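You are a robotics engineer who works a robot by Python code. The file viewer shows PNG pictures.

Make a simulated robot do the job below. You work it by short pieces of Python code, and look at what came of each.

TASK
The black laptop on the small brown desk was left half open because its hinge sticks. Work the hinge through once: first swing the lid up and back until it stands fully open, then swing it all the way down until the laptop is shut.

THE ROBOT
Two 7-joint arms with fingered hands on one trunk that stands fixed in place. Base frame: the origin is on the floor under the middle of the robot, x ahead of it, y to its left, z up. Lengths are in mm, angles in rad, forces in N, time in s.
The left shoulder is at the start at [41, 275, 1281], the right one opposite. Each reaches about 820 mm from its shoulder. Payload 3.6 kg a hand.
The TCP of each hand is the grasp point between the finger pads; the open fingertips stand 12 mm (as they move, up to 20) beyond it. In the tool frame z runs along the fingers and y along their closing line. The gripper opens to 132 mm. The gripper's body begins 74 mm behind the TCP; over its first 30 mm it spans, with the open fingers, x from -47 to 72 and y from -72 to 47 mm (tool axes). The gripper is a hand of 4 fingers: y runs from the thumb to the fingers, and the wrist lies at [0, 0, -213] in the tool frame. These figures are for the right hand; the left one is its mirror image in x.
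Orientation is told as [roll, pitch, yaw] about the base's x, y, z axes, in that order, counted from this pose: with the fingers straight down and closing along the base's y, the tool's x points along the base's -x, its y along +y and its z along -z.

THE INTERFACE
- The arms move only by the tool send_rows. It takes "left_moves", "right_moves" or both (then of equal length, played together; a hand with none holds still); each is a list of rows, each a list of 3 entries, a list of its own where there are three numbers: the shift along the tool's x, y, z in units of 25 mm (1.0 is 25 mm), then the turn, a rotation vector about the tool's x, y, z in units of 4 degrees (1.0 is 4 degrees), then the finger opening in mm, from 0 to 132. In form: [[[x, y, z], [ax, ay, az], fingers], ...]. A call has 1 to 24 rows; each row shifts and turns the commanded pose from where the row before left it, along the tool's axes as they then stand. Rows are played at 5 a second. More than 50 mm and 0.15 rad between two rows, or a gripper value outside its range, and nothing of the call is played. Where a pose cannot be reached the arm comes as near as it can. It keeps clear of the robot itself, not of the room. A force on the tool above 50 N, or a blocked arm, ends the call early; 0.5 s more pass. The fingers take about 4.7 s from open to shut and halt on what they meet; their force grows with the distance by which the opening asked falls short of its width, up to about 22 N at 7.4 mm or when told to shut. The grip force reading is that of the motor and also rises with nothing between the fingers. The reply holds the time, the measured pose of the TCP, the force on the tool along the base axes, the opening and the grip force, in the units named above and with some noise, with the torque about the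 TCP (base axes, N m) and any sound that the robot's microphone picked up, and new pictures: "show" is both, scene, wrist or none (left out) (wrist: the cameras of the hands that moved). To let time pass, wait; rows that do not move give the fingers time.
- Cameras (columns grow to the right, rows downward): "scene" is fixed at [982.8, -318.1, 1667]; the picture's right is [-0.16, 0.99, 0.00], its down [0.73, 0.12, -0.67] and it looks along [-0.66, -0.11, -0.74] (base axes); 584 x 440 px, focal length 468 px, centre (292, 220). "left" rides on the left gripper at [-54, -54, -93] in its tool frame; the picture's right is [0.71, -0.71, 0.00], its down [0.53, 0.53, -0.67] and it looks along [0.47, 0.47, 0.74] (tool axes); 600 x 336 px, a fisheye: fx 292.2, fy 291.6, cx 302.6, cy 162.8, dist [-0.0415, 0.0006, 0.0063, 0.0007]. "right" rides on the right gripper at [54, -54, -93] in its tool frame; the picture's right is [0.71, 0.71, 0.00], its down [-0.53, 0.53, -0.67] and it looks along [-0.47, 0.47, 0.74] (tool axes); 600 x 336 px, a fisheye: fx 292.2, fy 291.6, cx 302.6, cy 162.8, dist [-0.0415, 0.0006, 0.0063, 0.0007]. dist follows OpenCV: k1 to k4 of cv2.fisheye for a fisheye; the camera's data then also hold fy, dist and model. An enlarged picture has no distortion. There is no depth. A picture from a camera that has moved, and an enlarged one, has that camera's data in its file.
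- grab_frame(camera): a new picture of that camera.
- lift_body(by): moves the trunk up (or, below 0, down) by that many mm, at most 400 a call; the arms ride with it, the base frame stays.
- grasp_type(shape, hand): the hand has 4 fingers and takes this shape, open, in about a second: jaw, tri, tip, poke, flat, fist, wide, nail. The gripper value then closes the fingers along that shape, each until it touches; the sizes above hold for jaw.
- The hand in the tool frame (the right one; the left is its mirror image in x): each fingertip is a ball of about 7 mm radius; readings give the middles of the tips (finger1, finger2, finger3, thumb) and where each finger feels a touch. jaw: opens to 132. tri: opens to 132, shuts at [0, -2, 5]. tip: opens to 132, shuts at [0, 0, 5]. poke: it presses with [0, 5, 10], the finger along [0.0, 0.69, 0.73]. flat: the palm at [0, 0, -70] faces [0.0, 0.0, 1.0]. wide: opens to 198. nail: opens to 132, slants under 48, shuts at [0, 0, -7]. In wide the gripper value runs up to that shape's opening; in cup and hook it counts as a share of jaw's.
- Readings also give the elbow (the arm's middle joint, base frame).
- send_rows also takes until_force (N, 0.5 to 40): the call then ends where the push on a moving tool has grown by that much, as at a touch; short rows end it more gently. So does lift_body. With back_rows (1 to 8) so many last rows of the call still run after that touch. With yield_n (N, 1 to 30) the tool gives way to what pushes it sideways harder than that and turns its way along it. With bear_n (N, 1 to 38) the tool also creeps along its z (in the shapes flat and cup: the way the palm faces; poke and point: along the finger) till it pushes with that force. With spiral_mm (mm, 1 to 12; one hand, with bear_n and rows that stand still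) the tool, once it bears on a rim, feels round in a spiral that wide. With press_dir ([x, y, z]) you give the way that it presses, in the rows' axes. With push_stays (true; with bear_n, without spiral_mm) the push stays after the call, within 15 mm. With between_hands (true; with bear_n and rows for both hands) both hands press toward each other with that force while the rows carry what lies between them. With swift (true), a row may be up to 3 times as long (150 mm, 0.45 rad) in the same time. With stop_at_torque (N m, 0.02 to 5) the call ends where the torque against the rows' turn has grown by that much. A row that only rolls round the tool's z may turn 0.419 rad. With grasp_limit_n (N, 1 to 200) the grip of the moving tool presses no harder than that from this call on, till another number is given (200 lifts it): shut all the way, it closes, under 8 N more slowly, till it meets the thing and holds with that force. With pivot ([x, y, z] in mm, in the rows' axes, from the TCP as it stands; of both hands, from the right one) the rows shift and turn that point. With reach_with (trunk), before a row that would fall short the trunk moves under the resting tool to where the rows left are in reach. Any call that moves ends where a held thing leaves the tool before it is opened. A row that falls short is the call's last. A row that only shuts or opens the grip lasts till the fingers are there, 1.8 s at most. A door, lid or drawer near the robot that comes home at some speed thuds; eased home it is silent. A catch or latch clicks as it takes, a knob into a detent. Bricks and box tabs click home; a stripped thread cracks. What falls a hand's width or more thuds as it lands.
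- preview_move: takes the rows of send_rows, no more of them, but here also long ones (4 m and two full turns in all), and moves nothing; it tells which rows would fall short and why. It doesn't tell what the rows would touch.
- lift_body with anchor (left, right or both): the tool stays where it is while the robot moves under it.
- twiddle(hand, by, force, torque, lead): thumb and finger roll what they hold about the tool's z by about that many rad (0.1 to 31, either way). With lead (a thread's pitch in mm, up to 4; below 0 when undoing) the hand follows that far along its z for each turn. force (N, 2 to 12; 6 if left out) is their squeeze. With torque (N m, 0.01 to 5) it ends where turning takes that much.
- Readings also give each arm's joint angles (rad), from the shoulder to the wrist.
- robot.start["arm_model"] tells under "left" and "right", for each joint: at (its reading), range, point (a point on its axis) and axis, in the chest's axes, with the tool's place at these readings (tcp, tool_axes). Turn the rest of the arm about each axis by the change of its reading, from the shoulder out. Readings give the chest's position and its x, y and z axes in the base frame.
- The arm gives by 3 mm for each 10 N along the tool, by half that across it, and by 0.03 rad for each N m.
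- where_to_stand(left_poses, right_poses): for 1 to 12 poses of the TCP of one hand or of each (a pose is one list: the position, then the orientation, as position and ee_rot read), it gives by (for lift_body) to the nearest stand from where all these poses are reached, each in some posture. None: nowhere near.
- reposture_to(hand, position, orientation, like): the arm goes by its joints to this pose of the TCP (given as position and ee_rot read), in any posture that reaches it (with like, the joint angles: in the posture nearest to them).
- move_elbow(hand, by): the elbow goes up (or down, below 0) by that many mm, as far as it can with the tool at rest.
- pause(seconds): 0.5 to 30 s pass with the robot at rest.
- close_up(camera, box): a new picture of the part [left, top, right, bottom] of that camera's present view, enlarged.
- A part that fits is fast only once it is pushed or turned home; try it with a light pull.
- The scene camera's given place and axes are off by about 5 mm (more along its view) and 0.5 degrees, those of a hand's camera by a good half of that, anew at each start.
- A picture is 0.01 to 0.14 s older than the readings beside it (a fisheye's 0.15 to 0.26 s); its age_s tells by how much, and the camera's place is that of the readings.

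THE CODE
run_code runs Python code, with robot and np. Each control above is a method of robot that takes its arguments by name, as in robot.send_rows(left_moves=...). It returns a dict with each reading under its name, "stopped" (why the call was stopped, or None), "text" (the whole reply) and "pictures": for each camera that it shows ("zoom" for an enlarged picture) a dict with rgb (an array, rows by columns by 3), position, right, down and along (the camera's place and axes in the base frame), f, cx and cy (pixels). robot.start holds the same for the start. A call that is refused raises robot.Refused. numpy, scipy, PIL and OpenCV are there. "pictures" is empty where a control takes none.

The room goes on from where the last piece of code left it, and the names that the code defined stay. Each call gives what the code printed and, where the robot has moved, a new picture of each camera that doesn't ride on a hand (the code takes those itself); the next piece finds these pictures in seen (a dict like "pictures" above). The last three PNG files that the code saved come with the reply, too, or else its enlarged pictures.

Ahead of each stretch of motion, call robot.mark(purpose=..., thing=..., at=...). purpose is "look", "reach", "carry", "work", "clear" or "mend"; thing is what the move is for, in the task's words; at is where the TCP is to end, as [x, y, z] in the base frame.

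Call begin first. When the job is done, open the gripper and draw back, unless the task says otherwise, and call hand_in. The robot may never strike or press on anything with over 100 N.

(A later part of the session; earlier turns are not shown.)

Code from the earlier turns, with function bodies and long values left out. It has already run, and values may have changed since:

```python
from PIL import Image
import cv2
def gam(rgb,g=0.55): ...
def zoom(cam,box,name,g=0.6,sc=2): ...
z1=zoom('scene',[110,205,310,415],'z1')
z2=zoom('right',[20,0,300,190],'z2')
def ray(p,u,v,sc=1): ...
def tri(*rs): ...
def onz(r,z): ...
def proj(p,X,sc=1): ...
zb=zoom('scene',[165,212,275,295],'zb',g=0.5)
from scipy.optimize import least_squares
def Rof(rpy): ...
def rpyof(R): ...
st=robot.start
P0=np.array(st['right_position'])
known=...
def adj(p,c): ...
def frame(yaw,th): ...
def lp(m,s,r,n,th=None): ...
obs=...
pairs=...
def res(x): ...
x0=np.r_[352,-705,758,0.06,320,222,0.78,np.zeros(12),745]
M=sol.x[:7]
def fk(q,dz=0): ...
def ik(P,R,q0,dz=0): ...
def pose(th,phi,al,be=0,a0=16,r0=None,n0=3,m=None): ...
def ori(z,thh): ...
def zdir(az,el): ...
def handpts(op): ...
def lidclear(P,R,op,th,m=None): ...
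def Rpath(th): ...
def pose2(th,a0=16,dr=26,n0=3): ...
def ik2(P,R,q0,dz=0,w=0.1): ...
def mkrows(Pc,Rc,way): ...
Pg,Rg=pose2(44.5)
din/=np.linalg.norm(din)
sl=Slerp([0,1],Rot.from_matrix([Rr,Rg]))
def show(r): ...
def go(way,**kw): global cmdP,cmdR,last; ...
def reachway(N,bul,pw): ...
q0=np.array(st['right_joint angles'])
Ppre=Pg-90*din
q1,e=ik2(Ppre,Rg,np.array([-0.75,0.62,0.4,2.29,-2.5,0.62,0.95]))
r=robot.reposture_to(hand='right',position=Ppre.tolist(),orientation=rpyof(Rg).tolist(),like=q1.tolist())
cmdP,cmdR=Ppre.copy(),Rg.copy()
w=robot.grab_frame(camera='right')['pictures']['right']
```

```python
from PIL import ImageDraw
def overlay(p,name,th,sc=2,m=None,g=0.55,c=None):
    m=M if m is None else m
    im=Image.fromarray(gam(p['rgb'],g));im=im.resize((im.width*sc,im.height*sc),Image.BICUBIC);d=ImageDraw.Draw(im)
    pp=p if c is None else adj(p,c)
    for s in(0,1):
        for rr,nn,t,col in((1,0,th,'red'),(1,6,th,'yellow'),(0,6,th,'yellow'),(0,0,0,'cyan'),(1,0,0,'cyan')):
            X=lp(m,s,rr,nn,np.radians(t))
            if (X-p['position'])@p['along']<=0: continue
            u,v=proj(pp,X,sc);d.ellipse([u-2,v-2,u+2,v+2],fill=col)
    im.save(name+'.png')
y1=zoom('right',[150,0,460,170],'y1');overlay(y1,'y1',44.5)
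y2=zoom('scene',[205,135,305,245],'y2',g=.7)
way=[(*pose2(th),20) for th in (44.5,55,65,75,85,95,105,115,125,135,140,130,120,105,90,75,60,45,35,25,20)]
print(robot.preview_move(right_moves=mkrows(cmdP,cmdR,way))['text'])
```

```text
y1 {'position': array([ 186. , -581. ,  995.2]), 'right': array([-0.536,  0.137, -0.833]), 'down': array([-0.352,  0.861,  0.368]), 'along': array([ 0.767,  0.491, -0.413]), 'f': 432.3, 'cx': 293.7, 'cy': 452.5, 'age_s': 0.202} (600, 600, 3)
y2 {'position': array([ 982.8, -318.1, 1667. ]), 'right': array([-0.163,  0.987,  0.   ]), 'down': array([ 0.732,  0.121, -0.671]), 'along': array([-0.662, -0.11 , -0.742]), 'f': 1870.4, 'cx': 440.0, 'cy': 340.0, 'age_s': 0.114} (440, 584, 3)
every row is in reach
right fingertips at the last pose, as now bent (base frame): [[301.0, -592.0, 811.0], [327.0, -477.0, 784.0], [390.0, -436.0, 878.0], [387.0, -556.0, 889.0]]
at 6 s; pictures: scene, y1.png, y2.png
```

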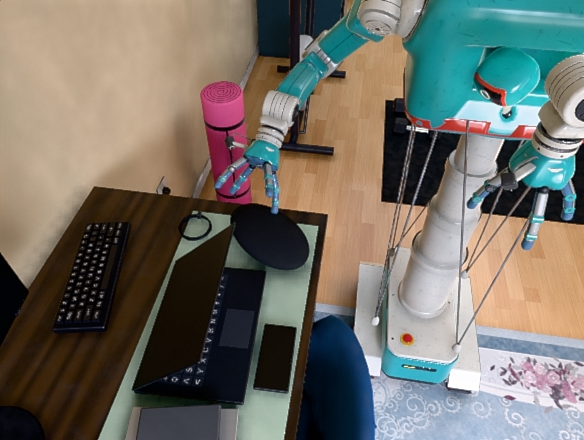

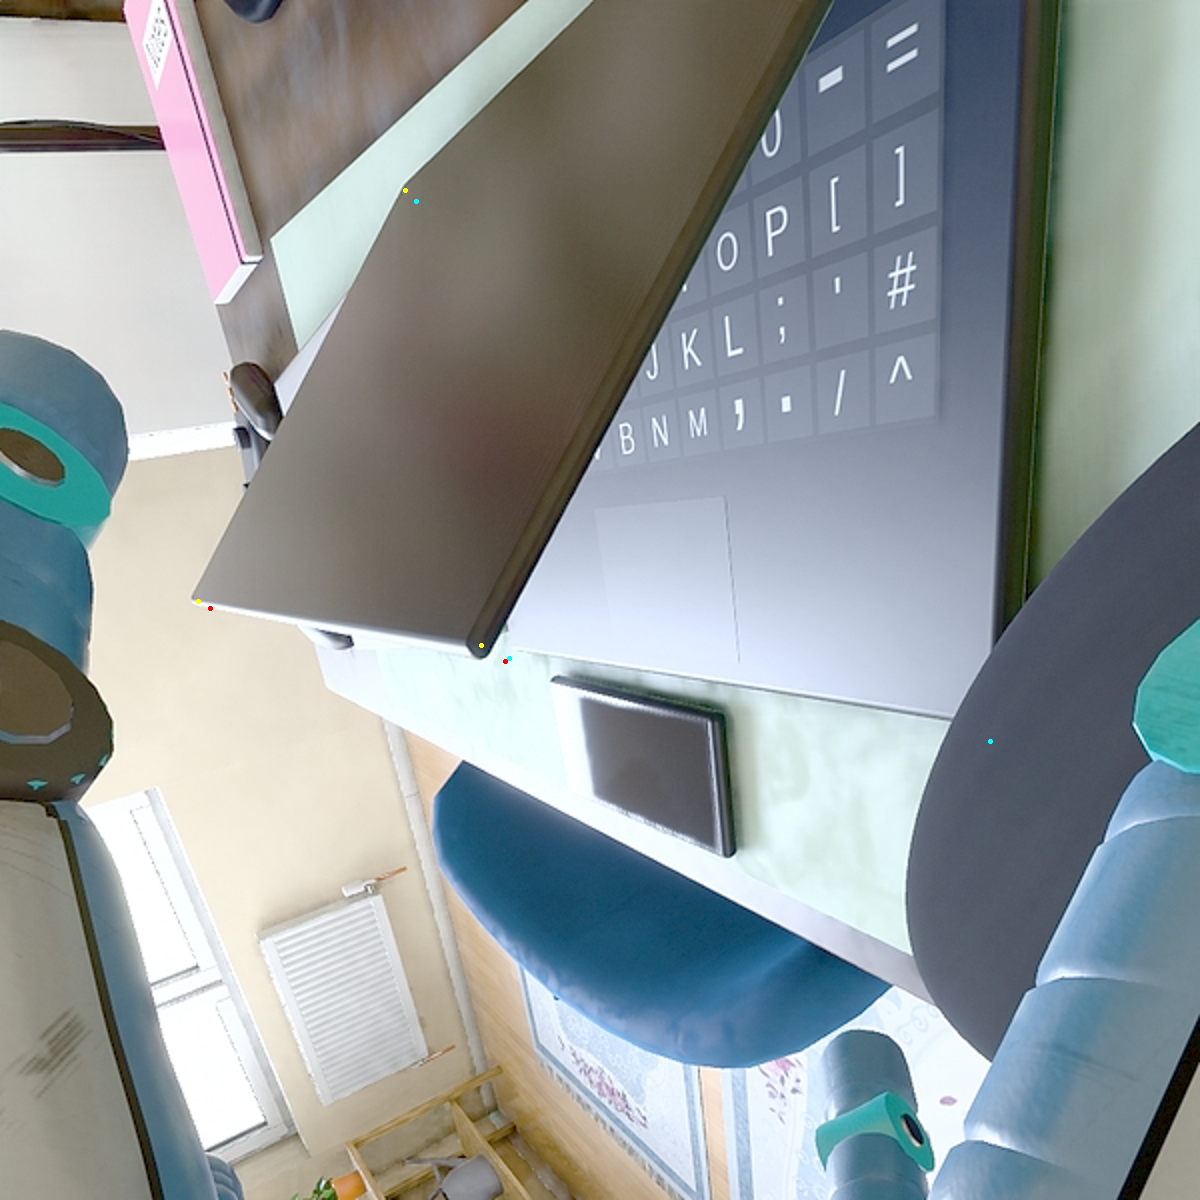

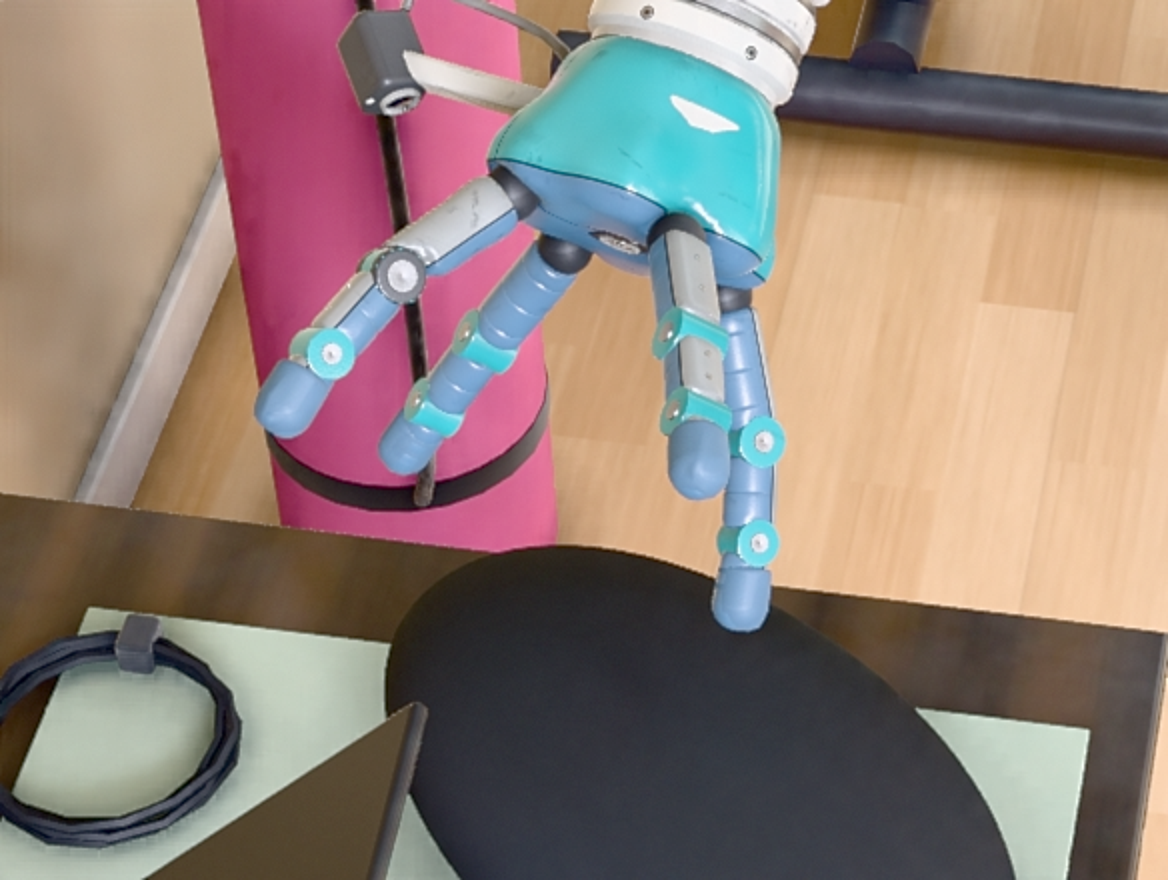

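```python
def adjc(p,c):
    B=np.c_[p['right'],p['down'],p['along']]
    return adj(p,np.r_[B@c[:3],B@c[3:]])
Pm=np.array(r['right_position']);Rm=Rof(r['right_ee_rot'])
known+=[(y2,Pm+Rm@np.array([0,-73,5.]),(284,409)),(y2,Pm+Rm@np.array([0,73,5.]),(740,605)),(y2,Pm+Rm@np.array([95.5,0,-8.5]),(405,448)),(y2,Pm+Rm@np.array([-95.5,0,-8.5]),(698,469))]
obs+=[('r',y1,(0,1,3,None),(479,654)),('r',y1,(1,1,5,None),(191,601)),('r',y1,(1,0,5,None),(403,187)),('r',y1,(1,1,-1,0),(506,649))]
# keyboard corners (on base top)
kp=[[('s',zb,(683,662)),('r',y1,(940,419)),('r',z2,(848,598))]]
pairs+=[(z1,(815,498),y1,(727,711),8),(z1,(947,513),y1,(729,857),8),(z1,(767,766),y1,(551,680),8)]
def res(x):
    m=x[:7];cs=x[7:13];cr=x[13:19];zm=x[19];out=[]
    A=lambda c,p: adj(p,cs) if c=='s' else adjc(p,cr)
    for p,X,uv in known: out+=list((proj(adj(p,cs),X,2)-uv)/(2*p['f'])*900/1.0)
    for c,p,l,uv in obs:
        o,d=ray(A(c,p),*uv,2); out+=list(np.cross(lp(m,*l)-o,d)/1.0)
    for p,uv,q,uv2,h in pairs:
        out+=list((onz(ray(adj(p,cs),*uv,2),zm+h)-onz(ray(adjc(q,cr),*uv2,2),zm+h))[:2]/2.5)
    for g in kp:
        X=np.array([onz(ray(A(c,p),*uv,2),m[2]) for c,p,uv in g]);out+=list((X-X.mean(0))[:,:2].ravel()/1.0)
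    out+=list(cs[:3]/4)+list(cs[3:]/0.006)+list(cr[:3]/2.0)+list(cr[3:]/0.004)
    return np.array(out)
sol=least_squares(res,x0,x_scale=np.r_[1,1,1,.003,1,1,.003,[1,1,1,.002,.002,.002]*2,1],loss='soft_l1')
print(M);M=sol.x[:7];CS=sol.x[7:13];CR=sol.x[13:19]
print(M,np.degrees(M[6]),CS,CR,sol.x[19],sol.cost)
print(np.sqrt(np.diag(np.linalg.inv(sol.jac.T@sol.jac)))[:7]);print(lp(M,0,1,3))
```

```text
[ 350.482 -696.664  767.479    0.053  318.256  218.459    0.777]
[ 349.93  -695.068  765.051    0.053  318.007  218.674    0.78 ] 44.708308572919286 [-0.546 -2.242  0.036  0.006  0.004 -0.006] [ 2.238 -0.336  4.414 -0.003  0.005  0.001] 748.773038990649 27.611974419519832
[1.928 1.573 2.167 0.003 1.672 1.285 0.004]
[ 341.838 -541.981  921.02 ]
at 6 s; pictures: none, as the robot has not moved
```

```python
th0=np.degrees(M[6])
Pg,Rg=pose2(th0,n0=5)
way=[]
for i in range(1,21):
    s=i/20;t=1-(1-s)**1.4
    way.append((cmdP*(1-t)+Pg*t,Rg,132-112*s))
print([min(lidclear(P,R,op,th0).values()) for P,R,op in way])
robot.mark(purpose='reach',thing='laptop lid',at=Pg.tolist())
r=go(way);print(r['right_fingertips'])
y1=zoom('right',[150,0,460,170],'y1');overlay(y1,'y1',th0)
y2=zoom('scene',[185,180,275,260],'y2',g=.6)
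```

```text
[72.8, 67.8, 63.0, 58.5, 54.2, 50.2, 46.4, 42.8, 39.4, 36.2, 32.0, 28.1, 24.4, 21.1, 18.3, 15.5, 12.8, 10.1, 7.3, 4.6]
t 10.1 stop None P [355.1, -560.9, 905.4] rot [-0.818, -0.627, 0.812] F [-0.1, 1.0, -0.8] w 20.6 q [-0.454, 0.525, 0.354, 1.991, -2.573, 0.693, 0.874] elb [-98.5, -439.6, 1011.7] {}
 err [ 0.268 -0.958 -1.512]
[[94.2, -0.9, -7.0], [-0.9, 10.0, 1.5], [-93.9, -0.3, -6.4], [-0.2, -13.1, 3.1]]
y1 {'position': array([ 261. , -614.8,  956.4]), 'right': array([-0.536,  0.138, -0.833]), 'down': array([-0.352,  0.86 ,  0.369]), 'along': array([ 0.767,  0.491, -0.412]), 'f': 432.3, 'cx': 293.7, 'cy': 452.5, 'age_s': 0.187} (600, 600, 3)
y2 {'position': array([ 982.8, -318.1, 1667. ]), 'right': array([-0.163,  0.987,  0.   ]), 'down': array([ 0.732,  0.121, -0.671]), 'along': array([-0.662, -0.11 , -0.742]), 'f': 2571.8, 'cx': 633.0, 'cy': 220.0, 'age_s': 0.133} (440, 584, 3)
at 10 s; pictures: scene, y1.png, y2.png
```

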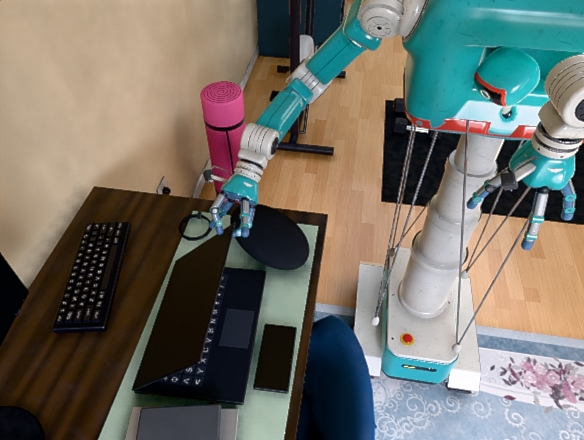

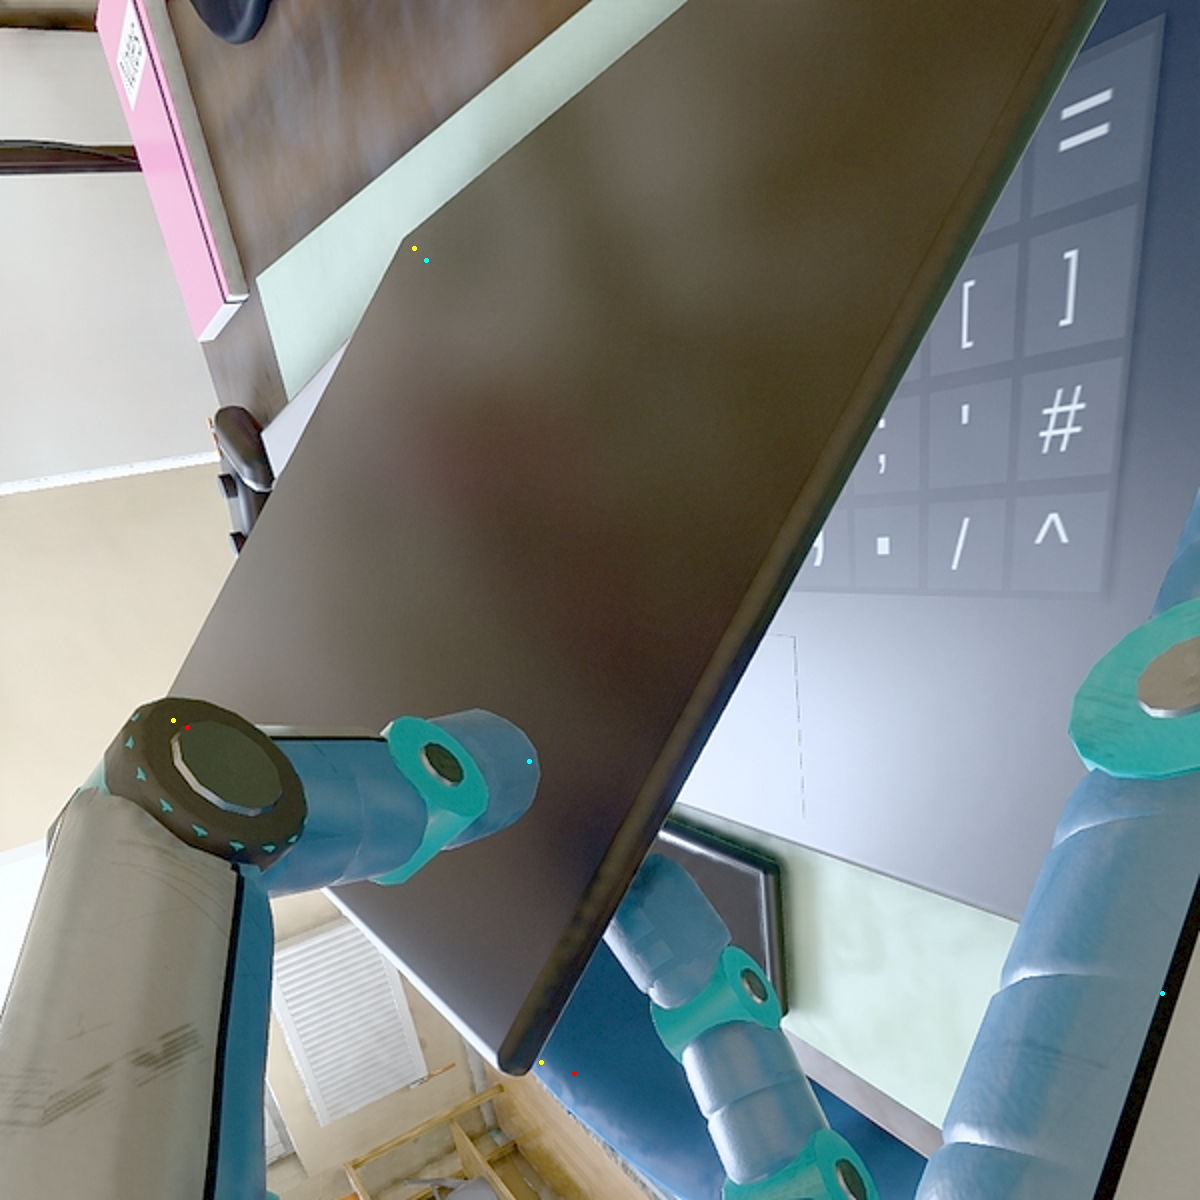

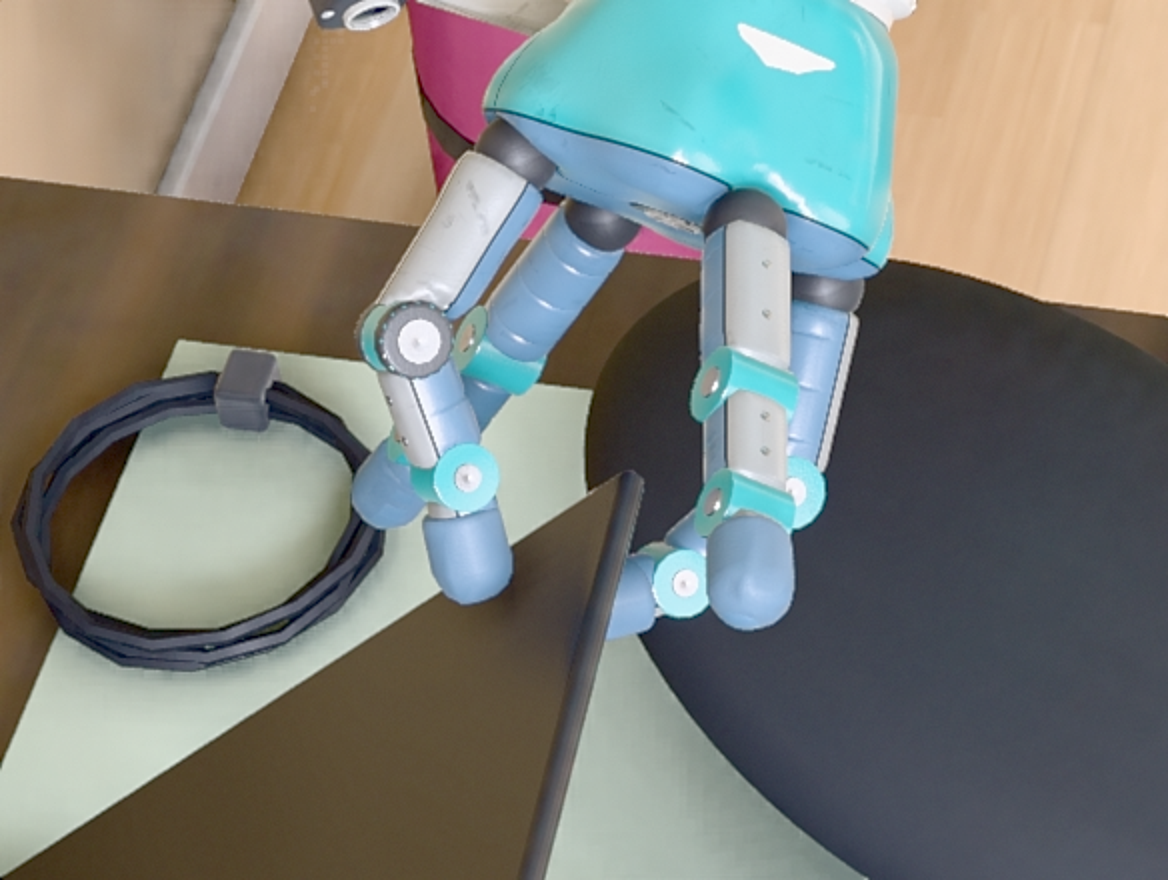

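```python
g=robot.grab_frame(camera='right');print(g['text'])
for l in ((0,1,3),(1,0,5)): print(proj(adjc(y1,CR),lp(M,*l),2))
Pm=np.array(r['right_position']);Rm=Rof(r['right_ee_rot'])
for t in ([0,-17,4],[0,-13,3],[0,17,4],[0,10,1.5]): print(t,proj(adjc(y1,CR),Pm+Rm@t,2),proj(y1,Pm+Rm@t,2),proj(adj(y2,CS),Pm+Rm@t,2))
X,e=tri(ray(adjc(y1,CR),478,772,2),ray(adj(y2,CS),472,564,2));print(Rm.T@(X-Pm),e)
X,e=tri(ray(adjc(y1,CR),513,1071,2),ray(adj(y2,CS),632,472,2));print(X,Rm.T@(X-Pm),e)
```

```text
taken
[ 535.522 1074.386]
[403.532 238.008]
[0, -17, 4] [467.603 770.321] [493.102 775.758] [446.844 563.016]
[0, -13, 3] [490.842 793.213] [515.182 797.723] [466.765 565.064]
[0, 17, 4] [647.354 909.338] [663.942 909.763] [598.35  620.632]
[0, 10, 1.5] [614.694 895.375] [632.945 896.162] [572.072 596.977]
[ -0.207 -14.093   3.45 ] [2.0, 2.0]
[ 342.352 -542.781  923.667] [-14.262   5.926 -24.207] [0.7, 0.7]
at 10 s; pictures: none, as the robot has not moved
```

```python
def pose3(th,n0=3): return pose2(th,a0=18,dr=26,n0=n0)
ref_base=robot.close_up(camera='scene',box=[170,345,300,420])['pictures']['zoom']
ref_pad=robot.close_up(camera='scene',box=[205,255,305,355])['pictures']['zoom']
def shift(ref,cur,box):
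    l,t,rr,b=box
    A=cv2.cvtColor(gam(ref['rgb'],.5),cv2.COLOR_RGB2GRAY).astype(np.float32);B=cv2.cvtColor(gam(cur['rgb'],.5),cv2.COLOR_RGB2GRAY).astype(np.float32)
    m=cv2.matchTemplate(B,A[t:b,l:rr],cv2.TM_CCOEFF_NORMED);_,mx,_,(x,y)=cv2.minMaxLoc(m)
    sub=lambda a,b,c:0.5*(a-c)/(a-2*b+c)
    try: dx=sub(*m[y,x-1:x+2]);dy=sub(*m[y-1:y+2,x])
    except Exception: dx=dy=0
    return np.round(np.array([x+dx-l,y+dy-t])/ref['f']*970,2),round(mx,2)
def basecheck():
    c=robot.close_up(camera='scene',box=[170,345,300,420])['pictures']['zoom']
    print('base far front corner shift mm',shift(ref_base,c,(295,285,350,330)),'pad corner',shift(ref_base,c,(325,40,365,85)));return c
ths=np.arange(46.5,64.1,1.75)
robot.mark(purpose='work',thing='laptop lid',at=pose3(ths[-1])[0].tolist())
r=go([(*pose3(t),25) for t in ths],until_force=14);print(r['right_fingertips'],r['right_ft_torque'],[k for k in r if k not in st])
basecheck()
y2=zoom('scene',[110,180,310,415],'y2');overlay(y2,'y2',ths[-1],c=CS)
```

```text
t 13.1 stop None P [361.0, -610.0, 941.6] rot [-0.674, -0.833, 0.563] F [0.1, 2.8, -1.0] w 23.3 q [-0.417, 0.581, 0.496, 1.925, -2.367, 0.728, 0.991] elb [-87.2, -462.7, 1019.2] {'right_touch': [None, [0.1, 12.7, 3.4], None, None]}
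 err [ 1.523  1.356 -0.561]
[[91.9, 0.2, -5.3], [-0.1, 17.3, 4.9], [-92.7, 0.2, -5.7], [0.5, -18.5, 6.4]] [-0.01, 0.01, 0.02] ['right_touch', "right joints allow a turn about the tool's z of"]
base far front corner shift mm (array([-0.1 , -0.06], dtype=float32), 1.0) pad corner (array([-0.18, -0.05], dtype=float32), 0.99)
y2 {'position': array([ 982.8, -318.1, 1667. ]), 'right': array([-0.163,  0.987,  0.   ]), 'down': array([ 0.732,  0.121, -0.671]), 'along': array([-0.662, -0.11 , -0.742]), 'f': 875.5, 'cx': 445.5, 'cy': 74.9, 'age_s': 0.121} (440, 584, 3)
at 13 s; pictures: scene, y2.png
```

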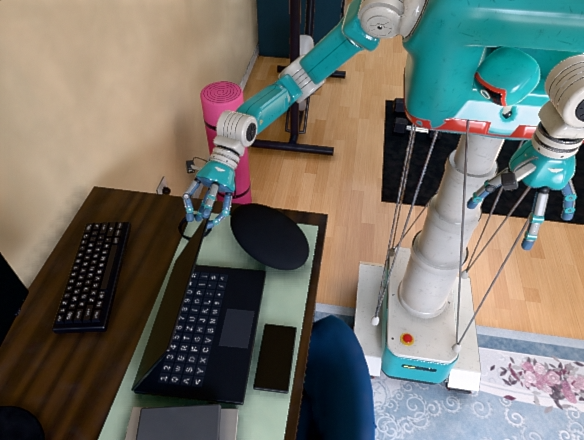

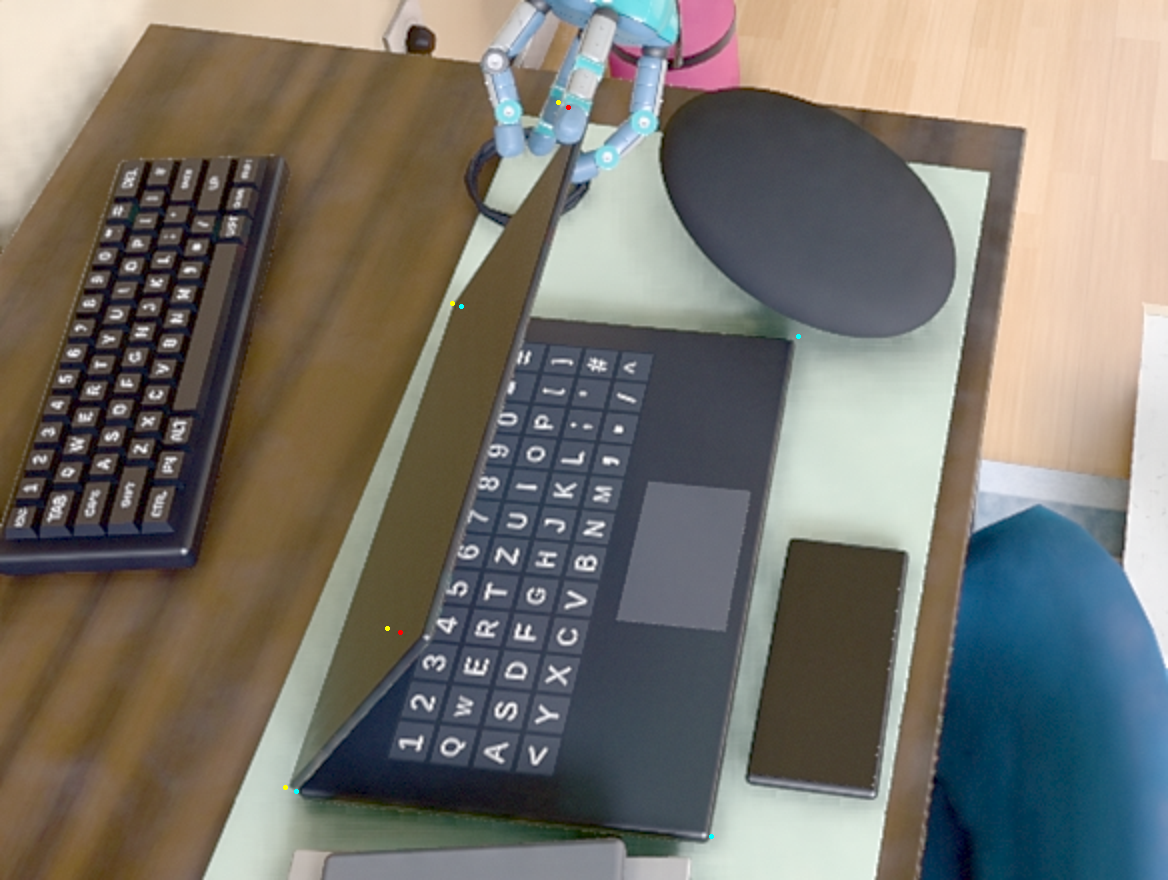

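```python
ths=np.linspace(64,108,25)[1:]
robot.mark(purpose='work',thing='laptop lid',at=pose3(ths[-1])[0].tolist())
r=go([(*pose3(t),25) for t in ths],until_force=8);print(r['right_fingertips'],r['right_ft_torque'])
basecheck()
y2=zoom('scene',[50,170,300,415],'y2');overlay(y2,'y2',ths[-1]-3,c=CS)
y3=zoom('scene',[100,170,200,250],'y3')
```

```text
t 19.4 stop None P [366.4, -754.6, 949.3] rot [0.084, -1.095, -0.376] F [-0.7, 2.9, 1.1] w 24.1 q [-0.215, 0.707, 0.702, 1.381, -1.855, 0.719, 0.923] elb [-21.4, -502.1, 1035.3] {'right_touch': [None, [-0.5, 15.0, 7.3], None, None]}
 err [-0.528  0.583 -0.354]
[[91.9, 0.2, -5.3], [0.2, 18.7, 5.3], [-92.7, 0.2, -5.7], [0.5, -18.5, 6.4]] [0.02, -0.01, 0.05]
base far front corner shift mm (array([-0.4 , -0.08], dtype=float32), 1.0) pad corner (array([-0.64, -0.09], dtype=float32), 0.98)
y2 {'position': array([ 982.8, -318.1, 1667. ]), 'right': array([-0.163,  0.987,  0.   ]), 'down': array([ 0.732,  0.121, -0.671]), 'along': array([-0.662, -0.11 , -0.742]), 'f': 839.8, 'cx': 502.1, 'cy': 89.8, 'age_s': 0.107} (440, 584, 3)
y3 {'position': array([ 982.8, -318.1, 1667. ]), 'right': array([-0.163,  0.987,  0.   ]), 'down': array([ 0.732,  0.121, -0.671]), 'along': array([-0.662, -0.11 , -0.742]), 'f': 2571.8, 'cx': 1073.0, 'cy': 275.0, 'age_s': 0.107} (440, 584, 3)
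at 19 s; pictures: scene, y2.png, y3.png
```

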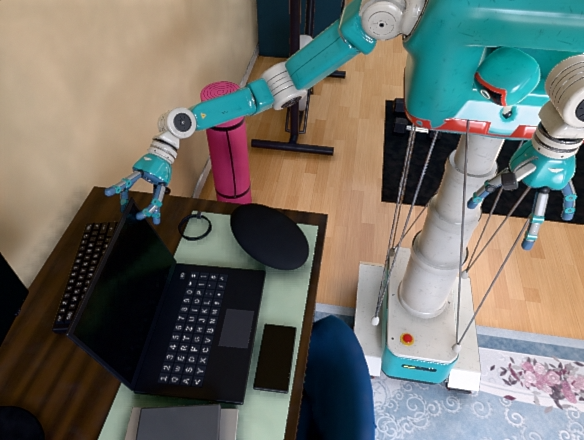

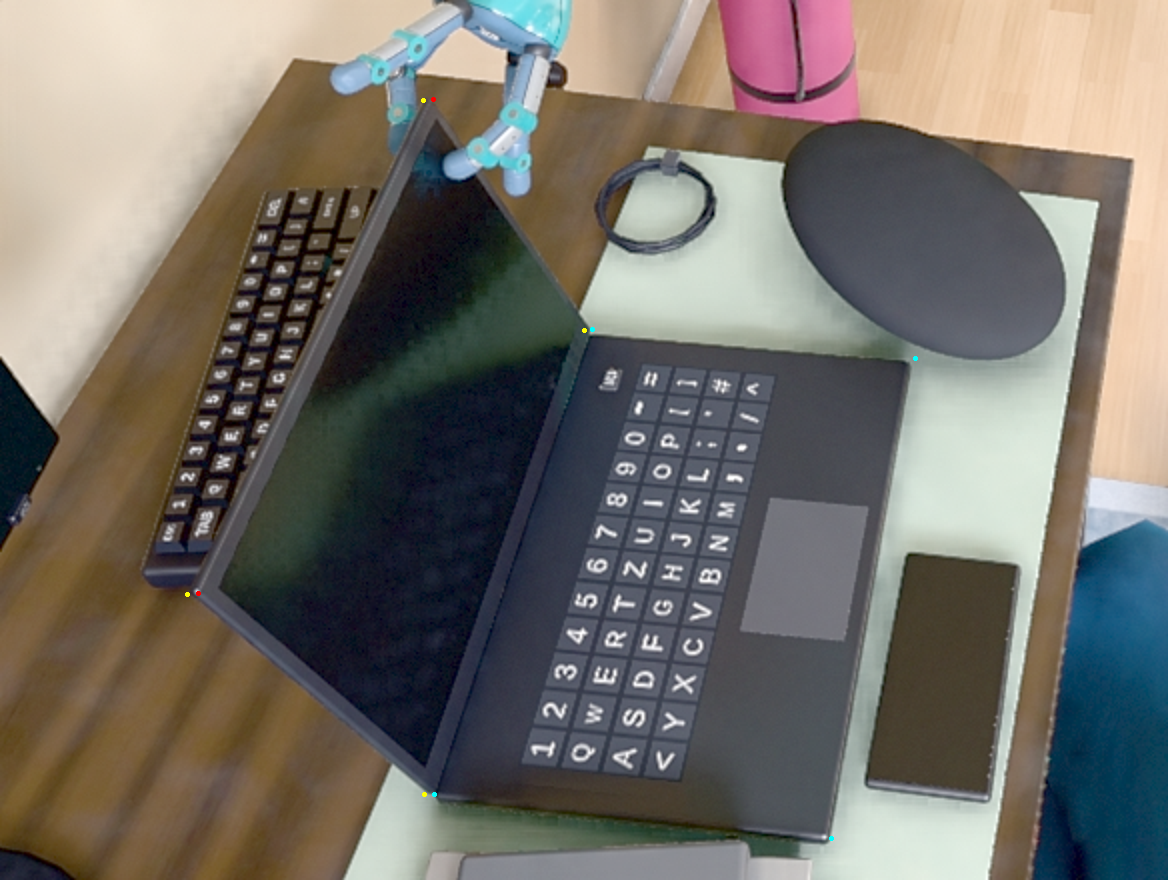

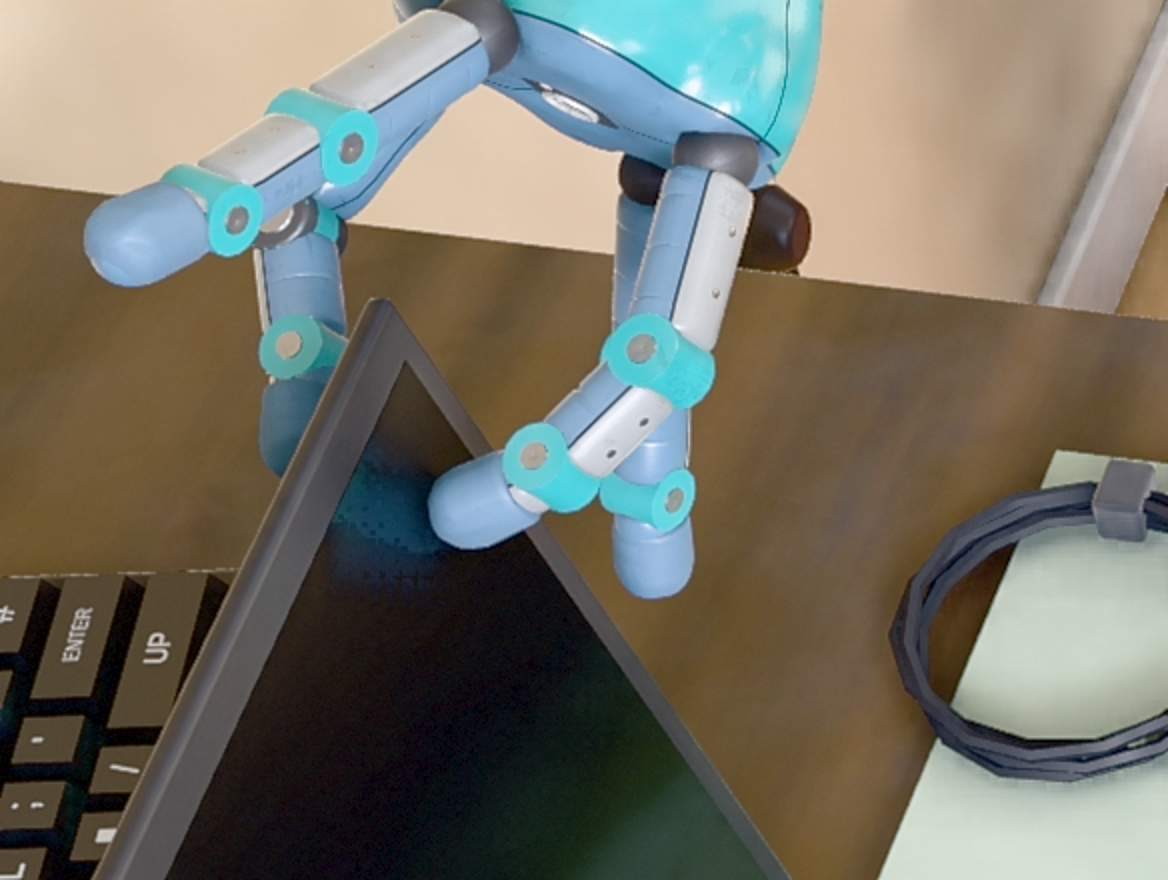

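```python
def bshift():
    c=robot.close_up(camera='scene',box=[170,345,300,420])['pictures']['zoom']
    return np.r_[shift(ref_base,c,(295,285,350,330))[0],shift(ref_base,c,(325,40,365,85))[0]]
b0=bshift();thc=108
robot.mark(purpose='work',thing='laptop lid',at=pose3(135)[0].tolist())
while thc<137:
    ths=np.linspace(thc,thc+6,5)[1:]
    r=go([(*pose3(t),25) for t in ths],until_force=3.5);thc+=6
    b=bshift();print(thc,b,b-b0)
    if r['stopped'] or np.abs(b-b0).max()>0.7: break
y2=zoom('scene',[20,170,300,415],'y2');overlay(y2,'y2',thc-2.5,c=CS)
y3=zoom('scene',[70,180,170,260],'y3')
```

```text
t 20.6 stop None P [368.4, -772.4, 941.8] rot [0.219, -1.091, -0.527] F [0.1, 1.3, 2.5] w 24.0 q [-0.164, 0.721, 0.717, 1.262, -1.787, 0.723, 0.867] elb [-7.1, -505.0, 1034.4] {'right_touch': [None, [0.5, 14.8, 7.7], None, None]}
 err [ 0.503  1.455 -0.286]
114 [-0.43 -0.08 -0.8  -0.07] [-0.03  0.   -0.16  0.03]
t 22.1 stop stopped in row 4 (right hand): the force on the tool changed by as much as was asked; the commanded pose now lies on the row's line, as far along as the tool got P [368.6, -783.5, 935.6] rot [0.304, -1.09, -0.621] F [-0.8, 2.2, 0.9] w 23.5 q [-0.127, 0.733, 0.73, 1.173, -1.735, 0.73, 0.817] elb [0.5, -504.7, 1037.5] {'right_touch': [None, [1.4, 15.1, 8.2], None, None]}
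 err [-0.219  8.139  2.996]
120 [-0.48 -0.12 -0.85 -0.18] [-0.08 -0.04 -0.21 -0.08]
y2 {'position': array([ 982.8, -318.1, 1667. ]), 'right': array([-0.163,  0.987,  0.   ]), 'down': array([ 0.732,  0.121, -0.671]), 'along': array([-0.662, -0.11 , -0.742]), 'f': 839.8, 'cx': 524.4, 'cy': 89.8, 'age_s': 0.133} (440, 584, 3)
y3 {'position': array([ 982.8, -318.1, 1667. ]), 'right': array([-0.163,  0.987,  0.   ]), 'down': array([ 0.732,  0.121, -0.671]), 'along': array([-0.662, -0.11 , -0.742]), 'f': 2571.8, 'cx': 1238.0, 'cy': 220.0, 'age_s': 0.133} (440, 584, 3)
at 22 s; pictures: scene, y2.png, y3.png
```

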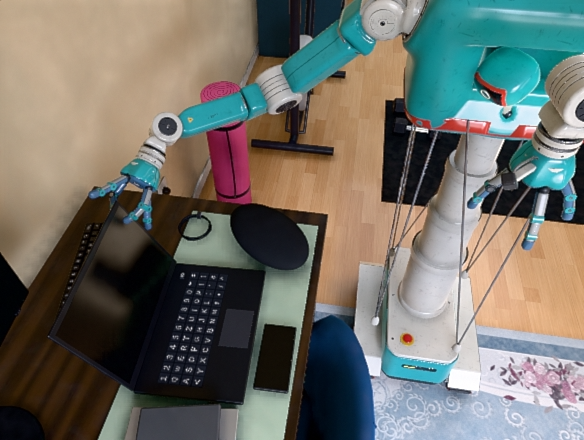

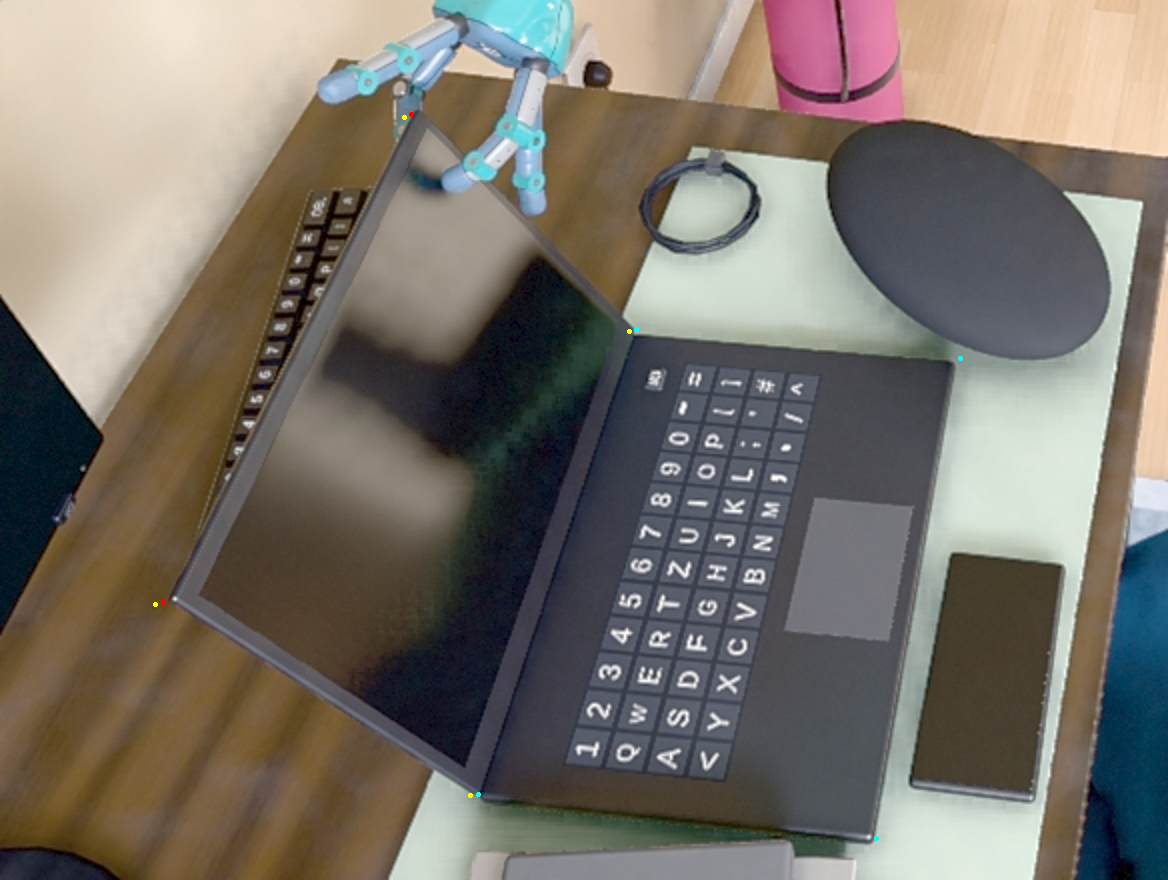

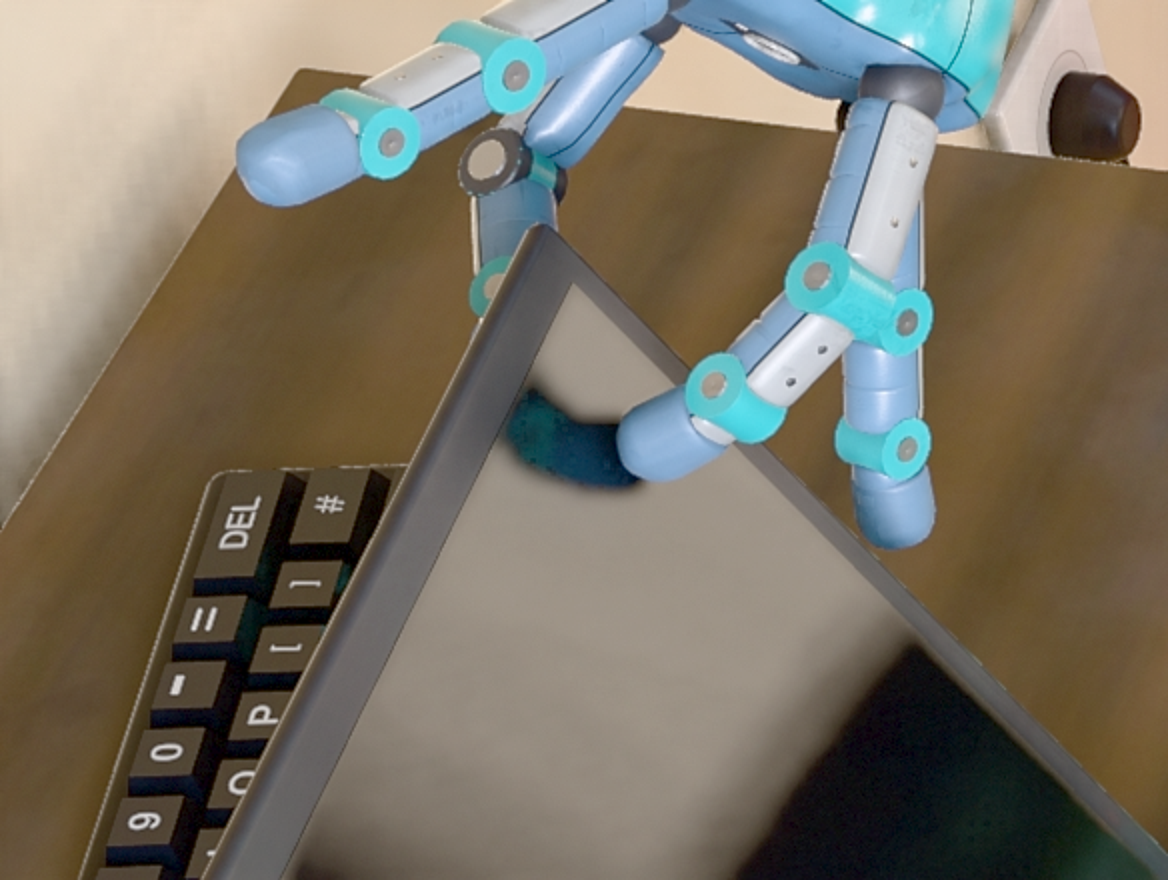

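```python
b0=bshift();thc=117.5
robot.mark(purpose='work',thing='laptop lid',at=pose3(135)[0].tolist())
while thc<137:
    ths=np.linspace(thc,thc+5.5,5)[1:]
    r=go([(*pose3(t),25) for t in ths],until_force=7);thc+=5.5
    b=bshift();print(thc,b,b-b0)
    if r['stopped'] or np.abs(b-b0).max()>0.6: break
    b0=b
y2=zoom('scene',[10,170,300,415],'y2');overlay(y2,'y2',thc-2.5,c=CS)
y3=zoom('scene',[60,180,170,270],'y3')
```

```text
t 23.4 stop None P [369.9, -800.6, 928.8] rot [0.395, -1.079, -0.735] F [-0.9, 4.6, 0.6] w 24.2 q [-0.08, 0.75, 0.747, 1.065, -1.689, 0.733, 0.768] elb [18.3, -510.7, 1040.6] {'right_touch': [None, [2.1, 17.3, 10.4], None, None]}
 err [ 0.641 -0.463  1.624]
123.0 [-3.04 -7.33 -3.64 -7.91] [-2.56 -7.2  -2.8  -7.74]
y2 {'position': array([ 982.8, -318.1, 1667. ]), 'right': array([-0.163,  0.987,  0.   ]), 'down': array([ 0.732,  0.121, -0.671]), 'along': array([-0.662, -0.11 , -0.742]), 'f': 839.8, 'cx': 524.4, 'cy': 89.8, 'age_s': 0.13} (440, 584, 3)
y3 {'position': array([ 982.8, -318.1, 1667. ]), 'right': array([-0.163,  0.987,  0.   ]), 'down': array([ 0.732,  0.121, -0.671]), 'along': array([-0.662, -0.11 , -0.742]), 'f': 2286.1, 'cx': 1157.3, 'cy': 195.6, 'age_s': 0.13} (440, 584, 3)
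at 23 s; pictures: scene, y2.png, y3.png
```

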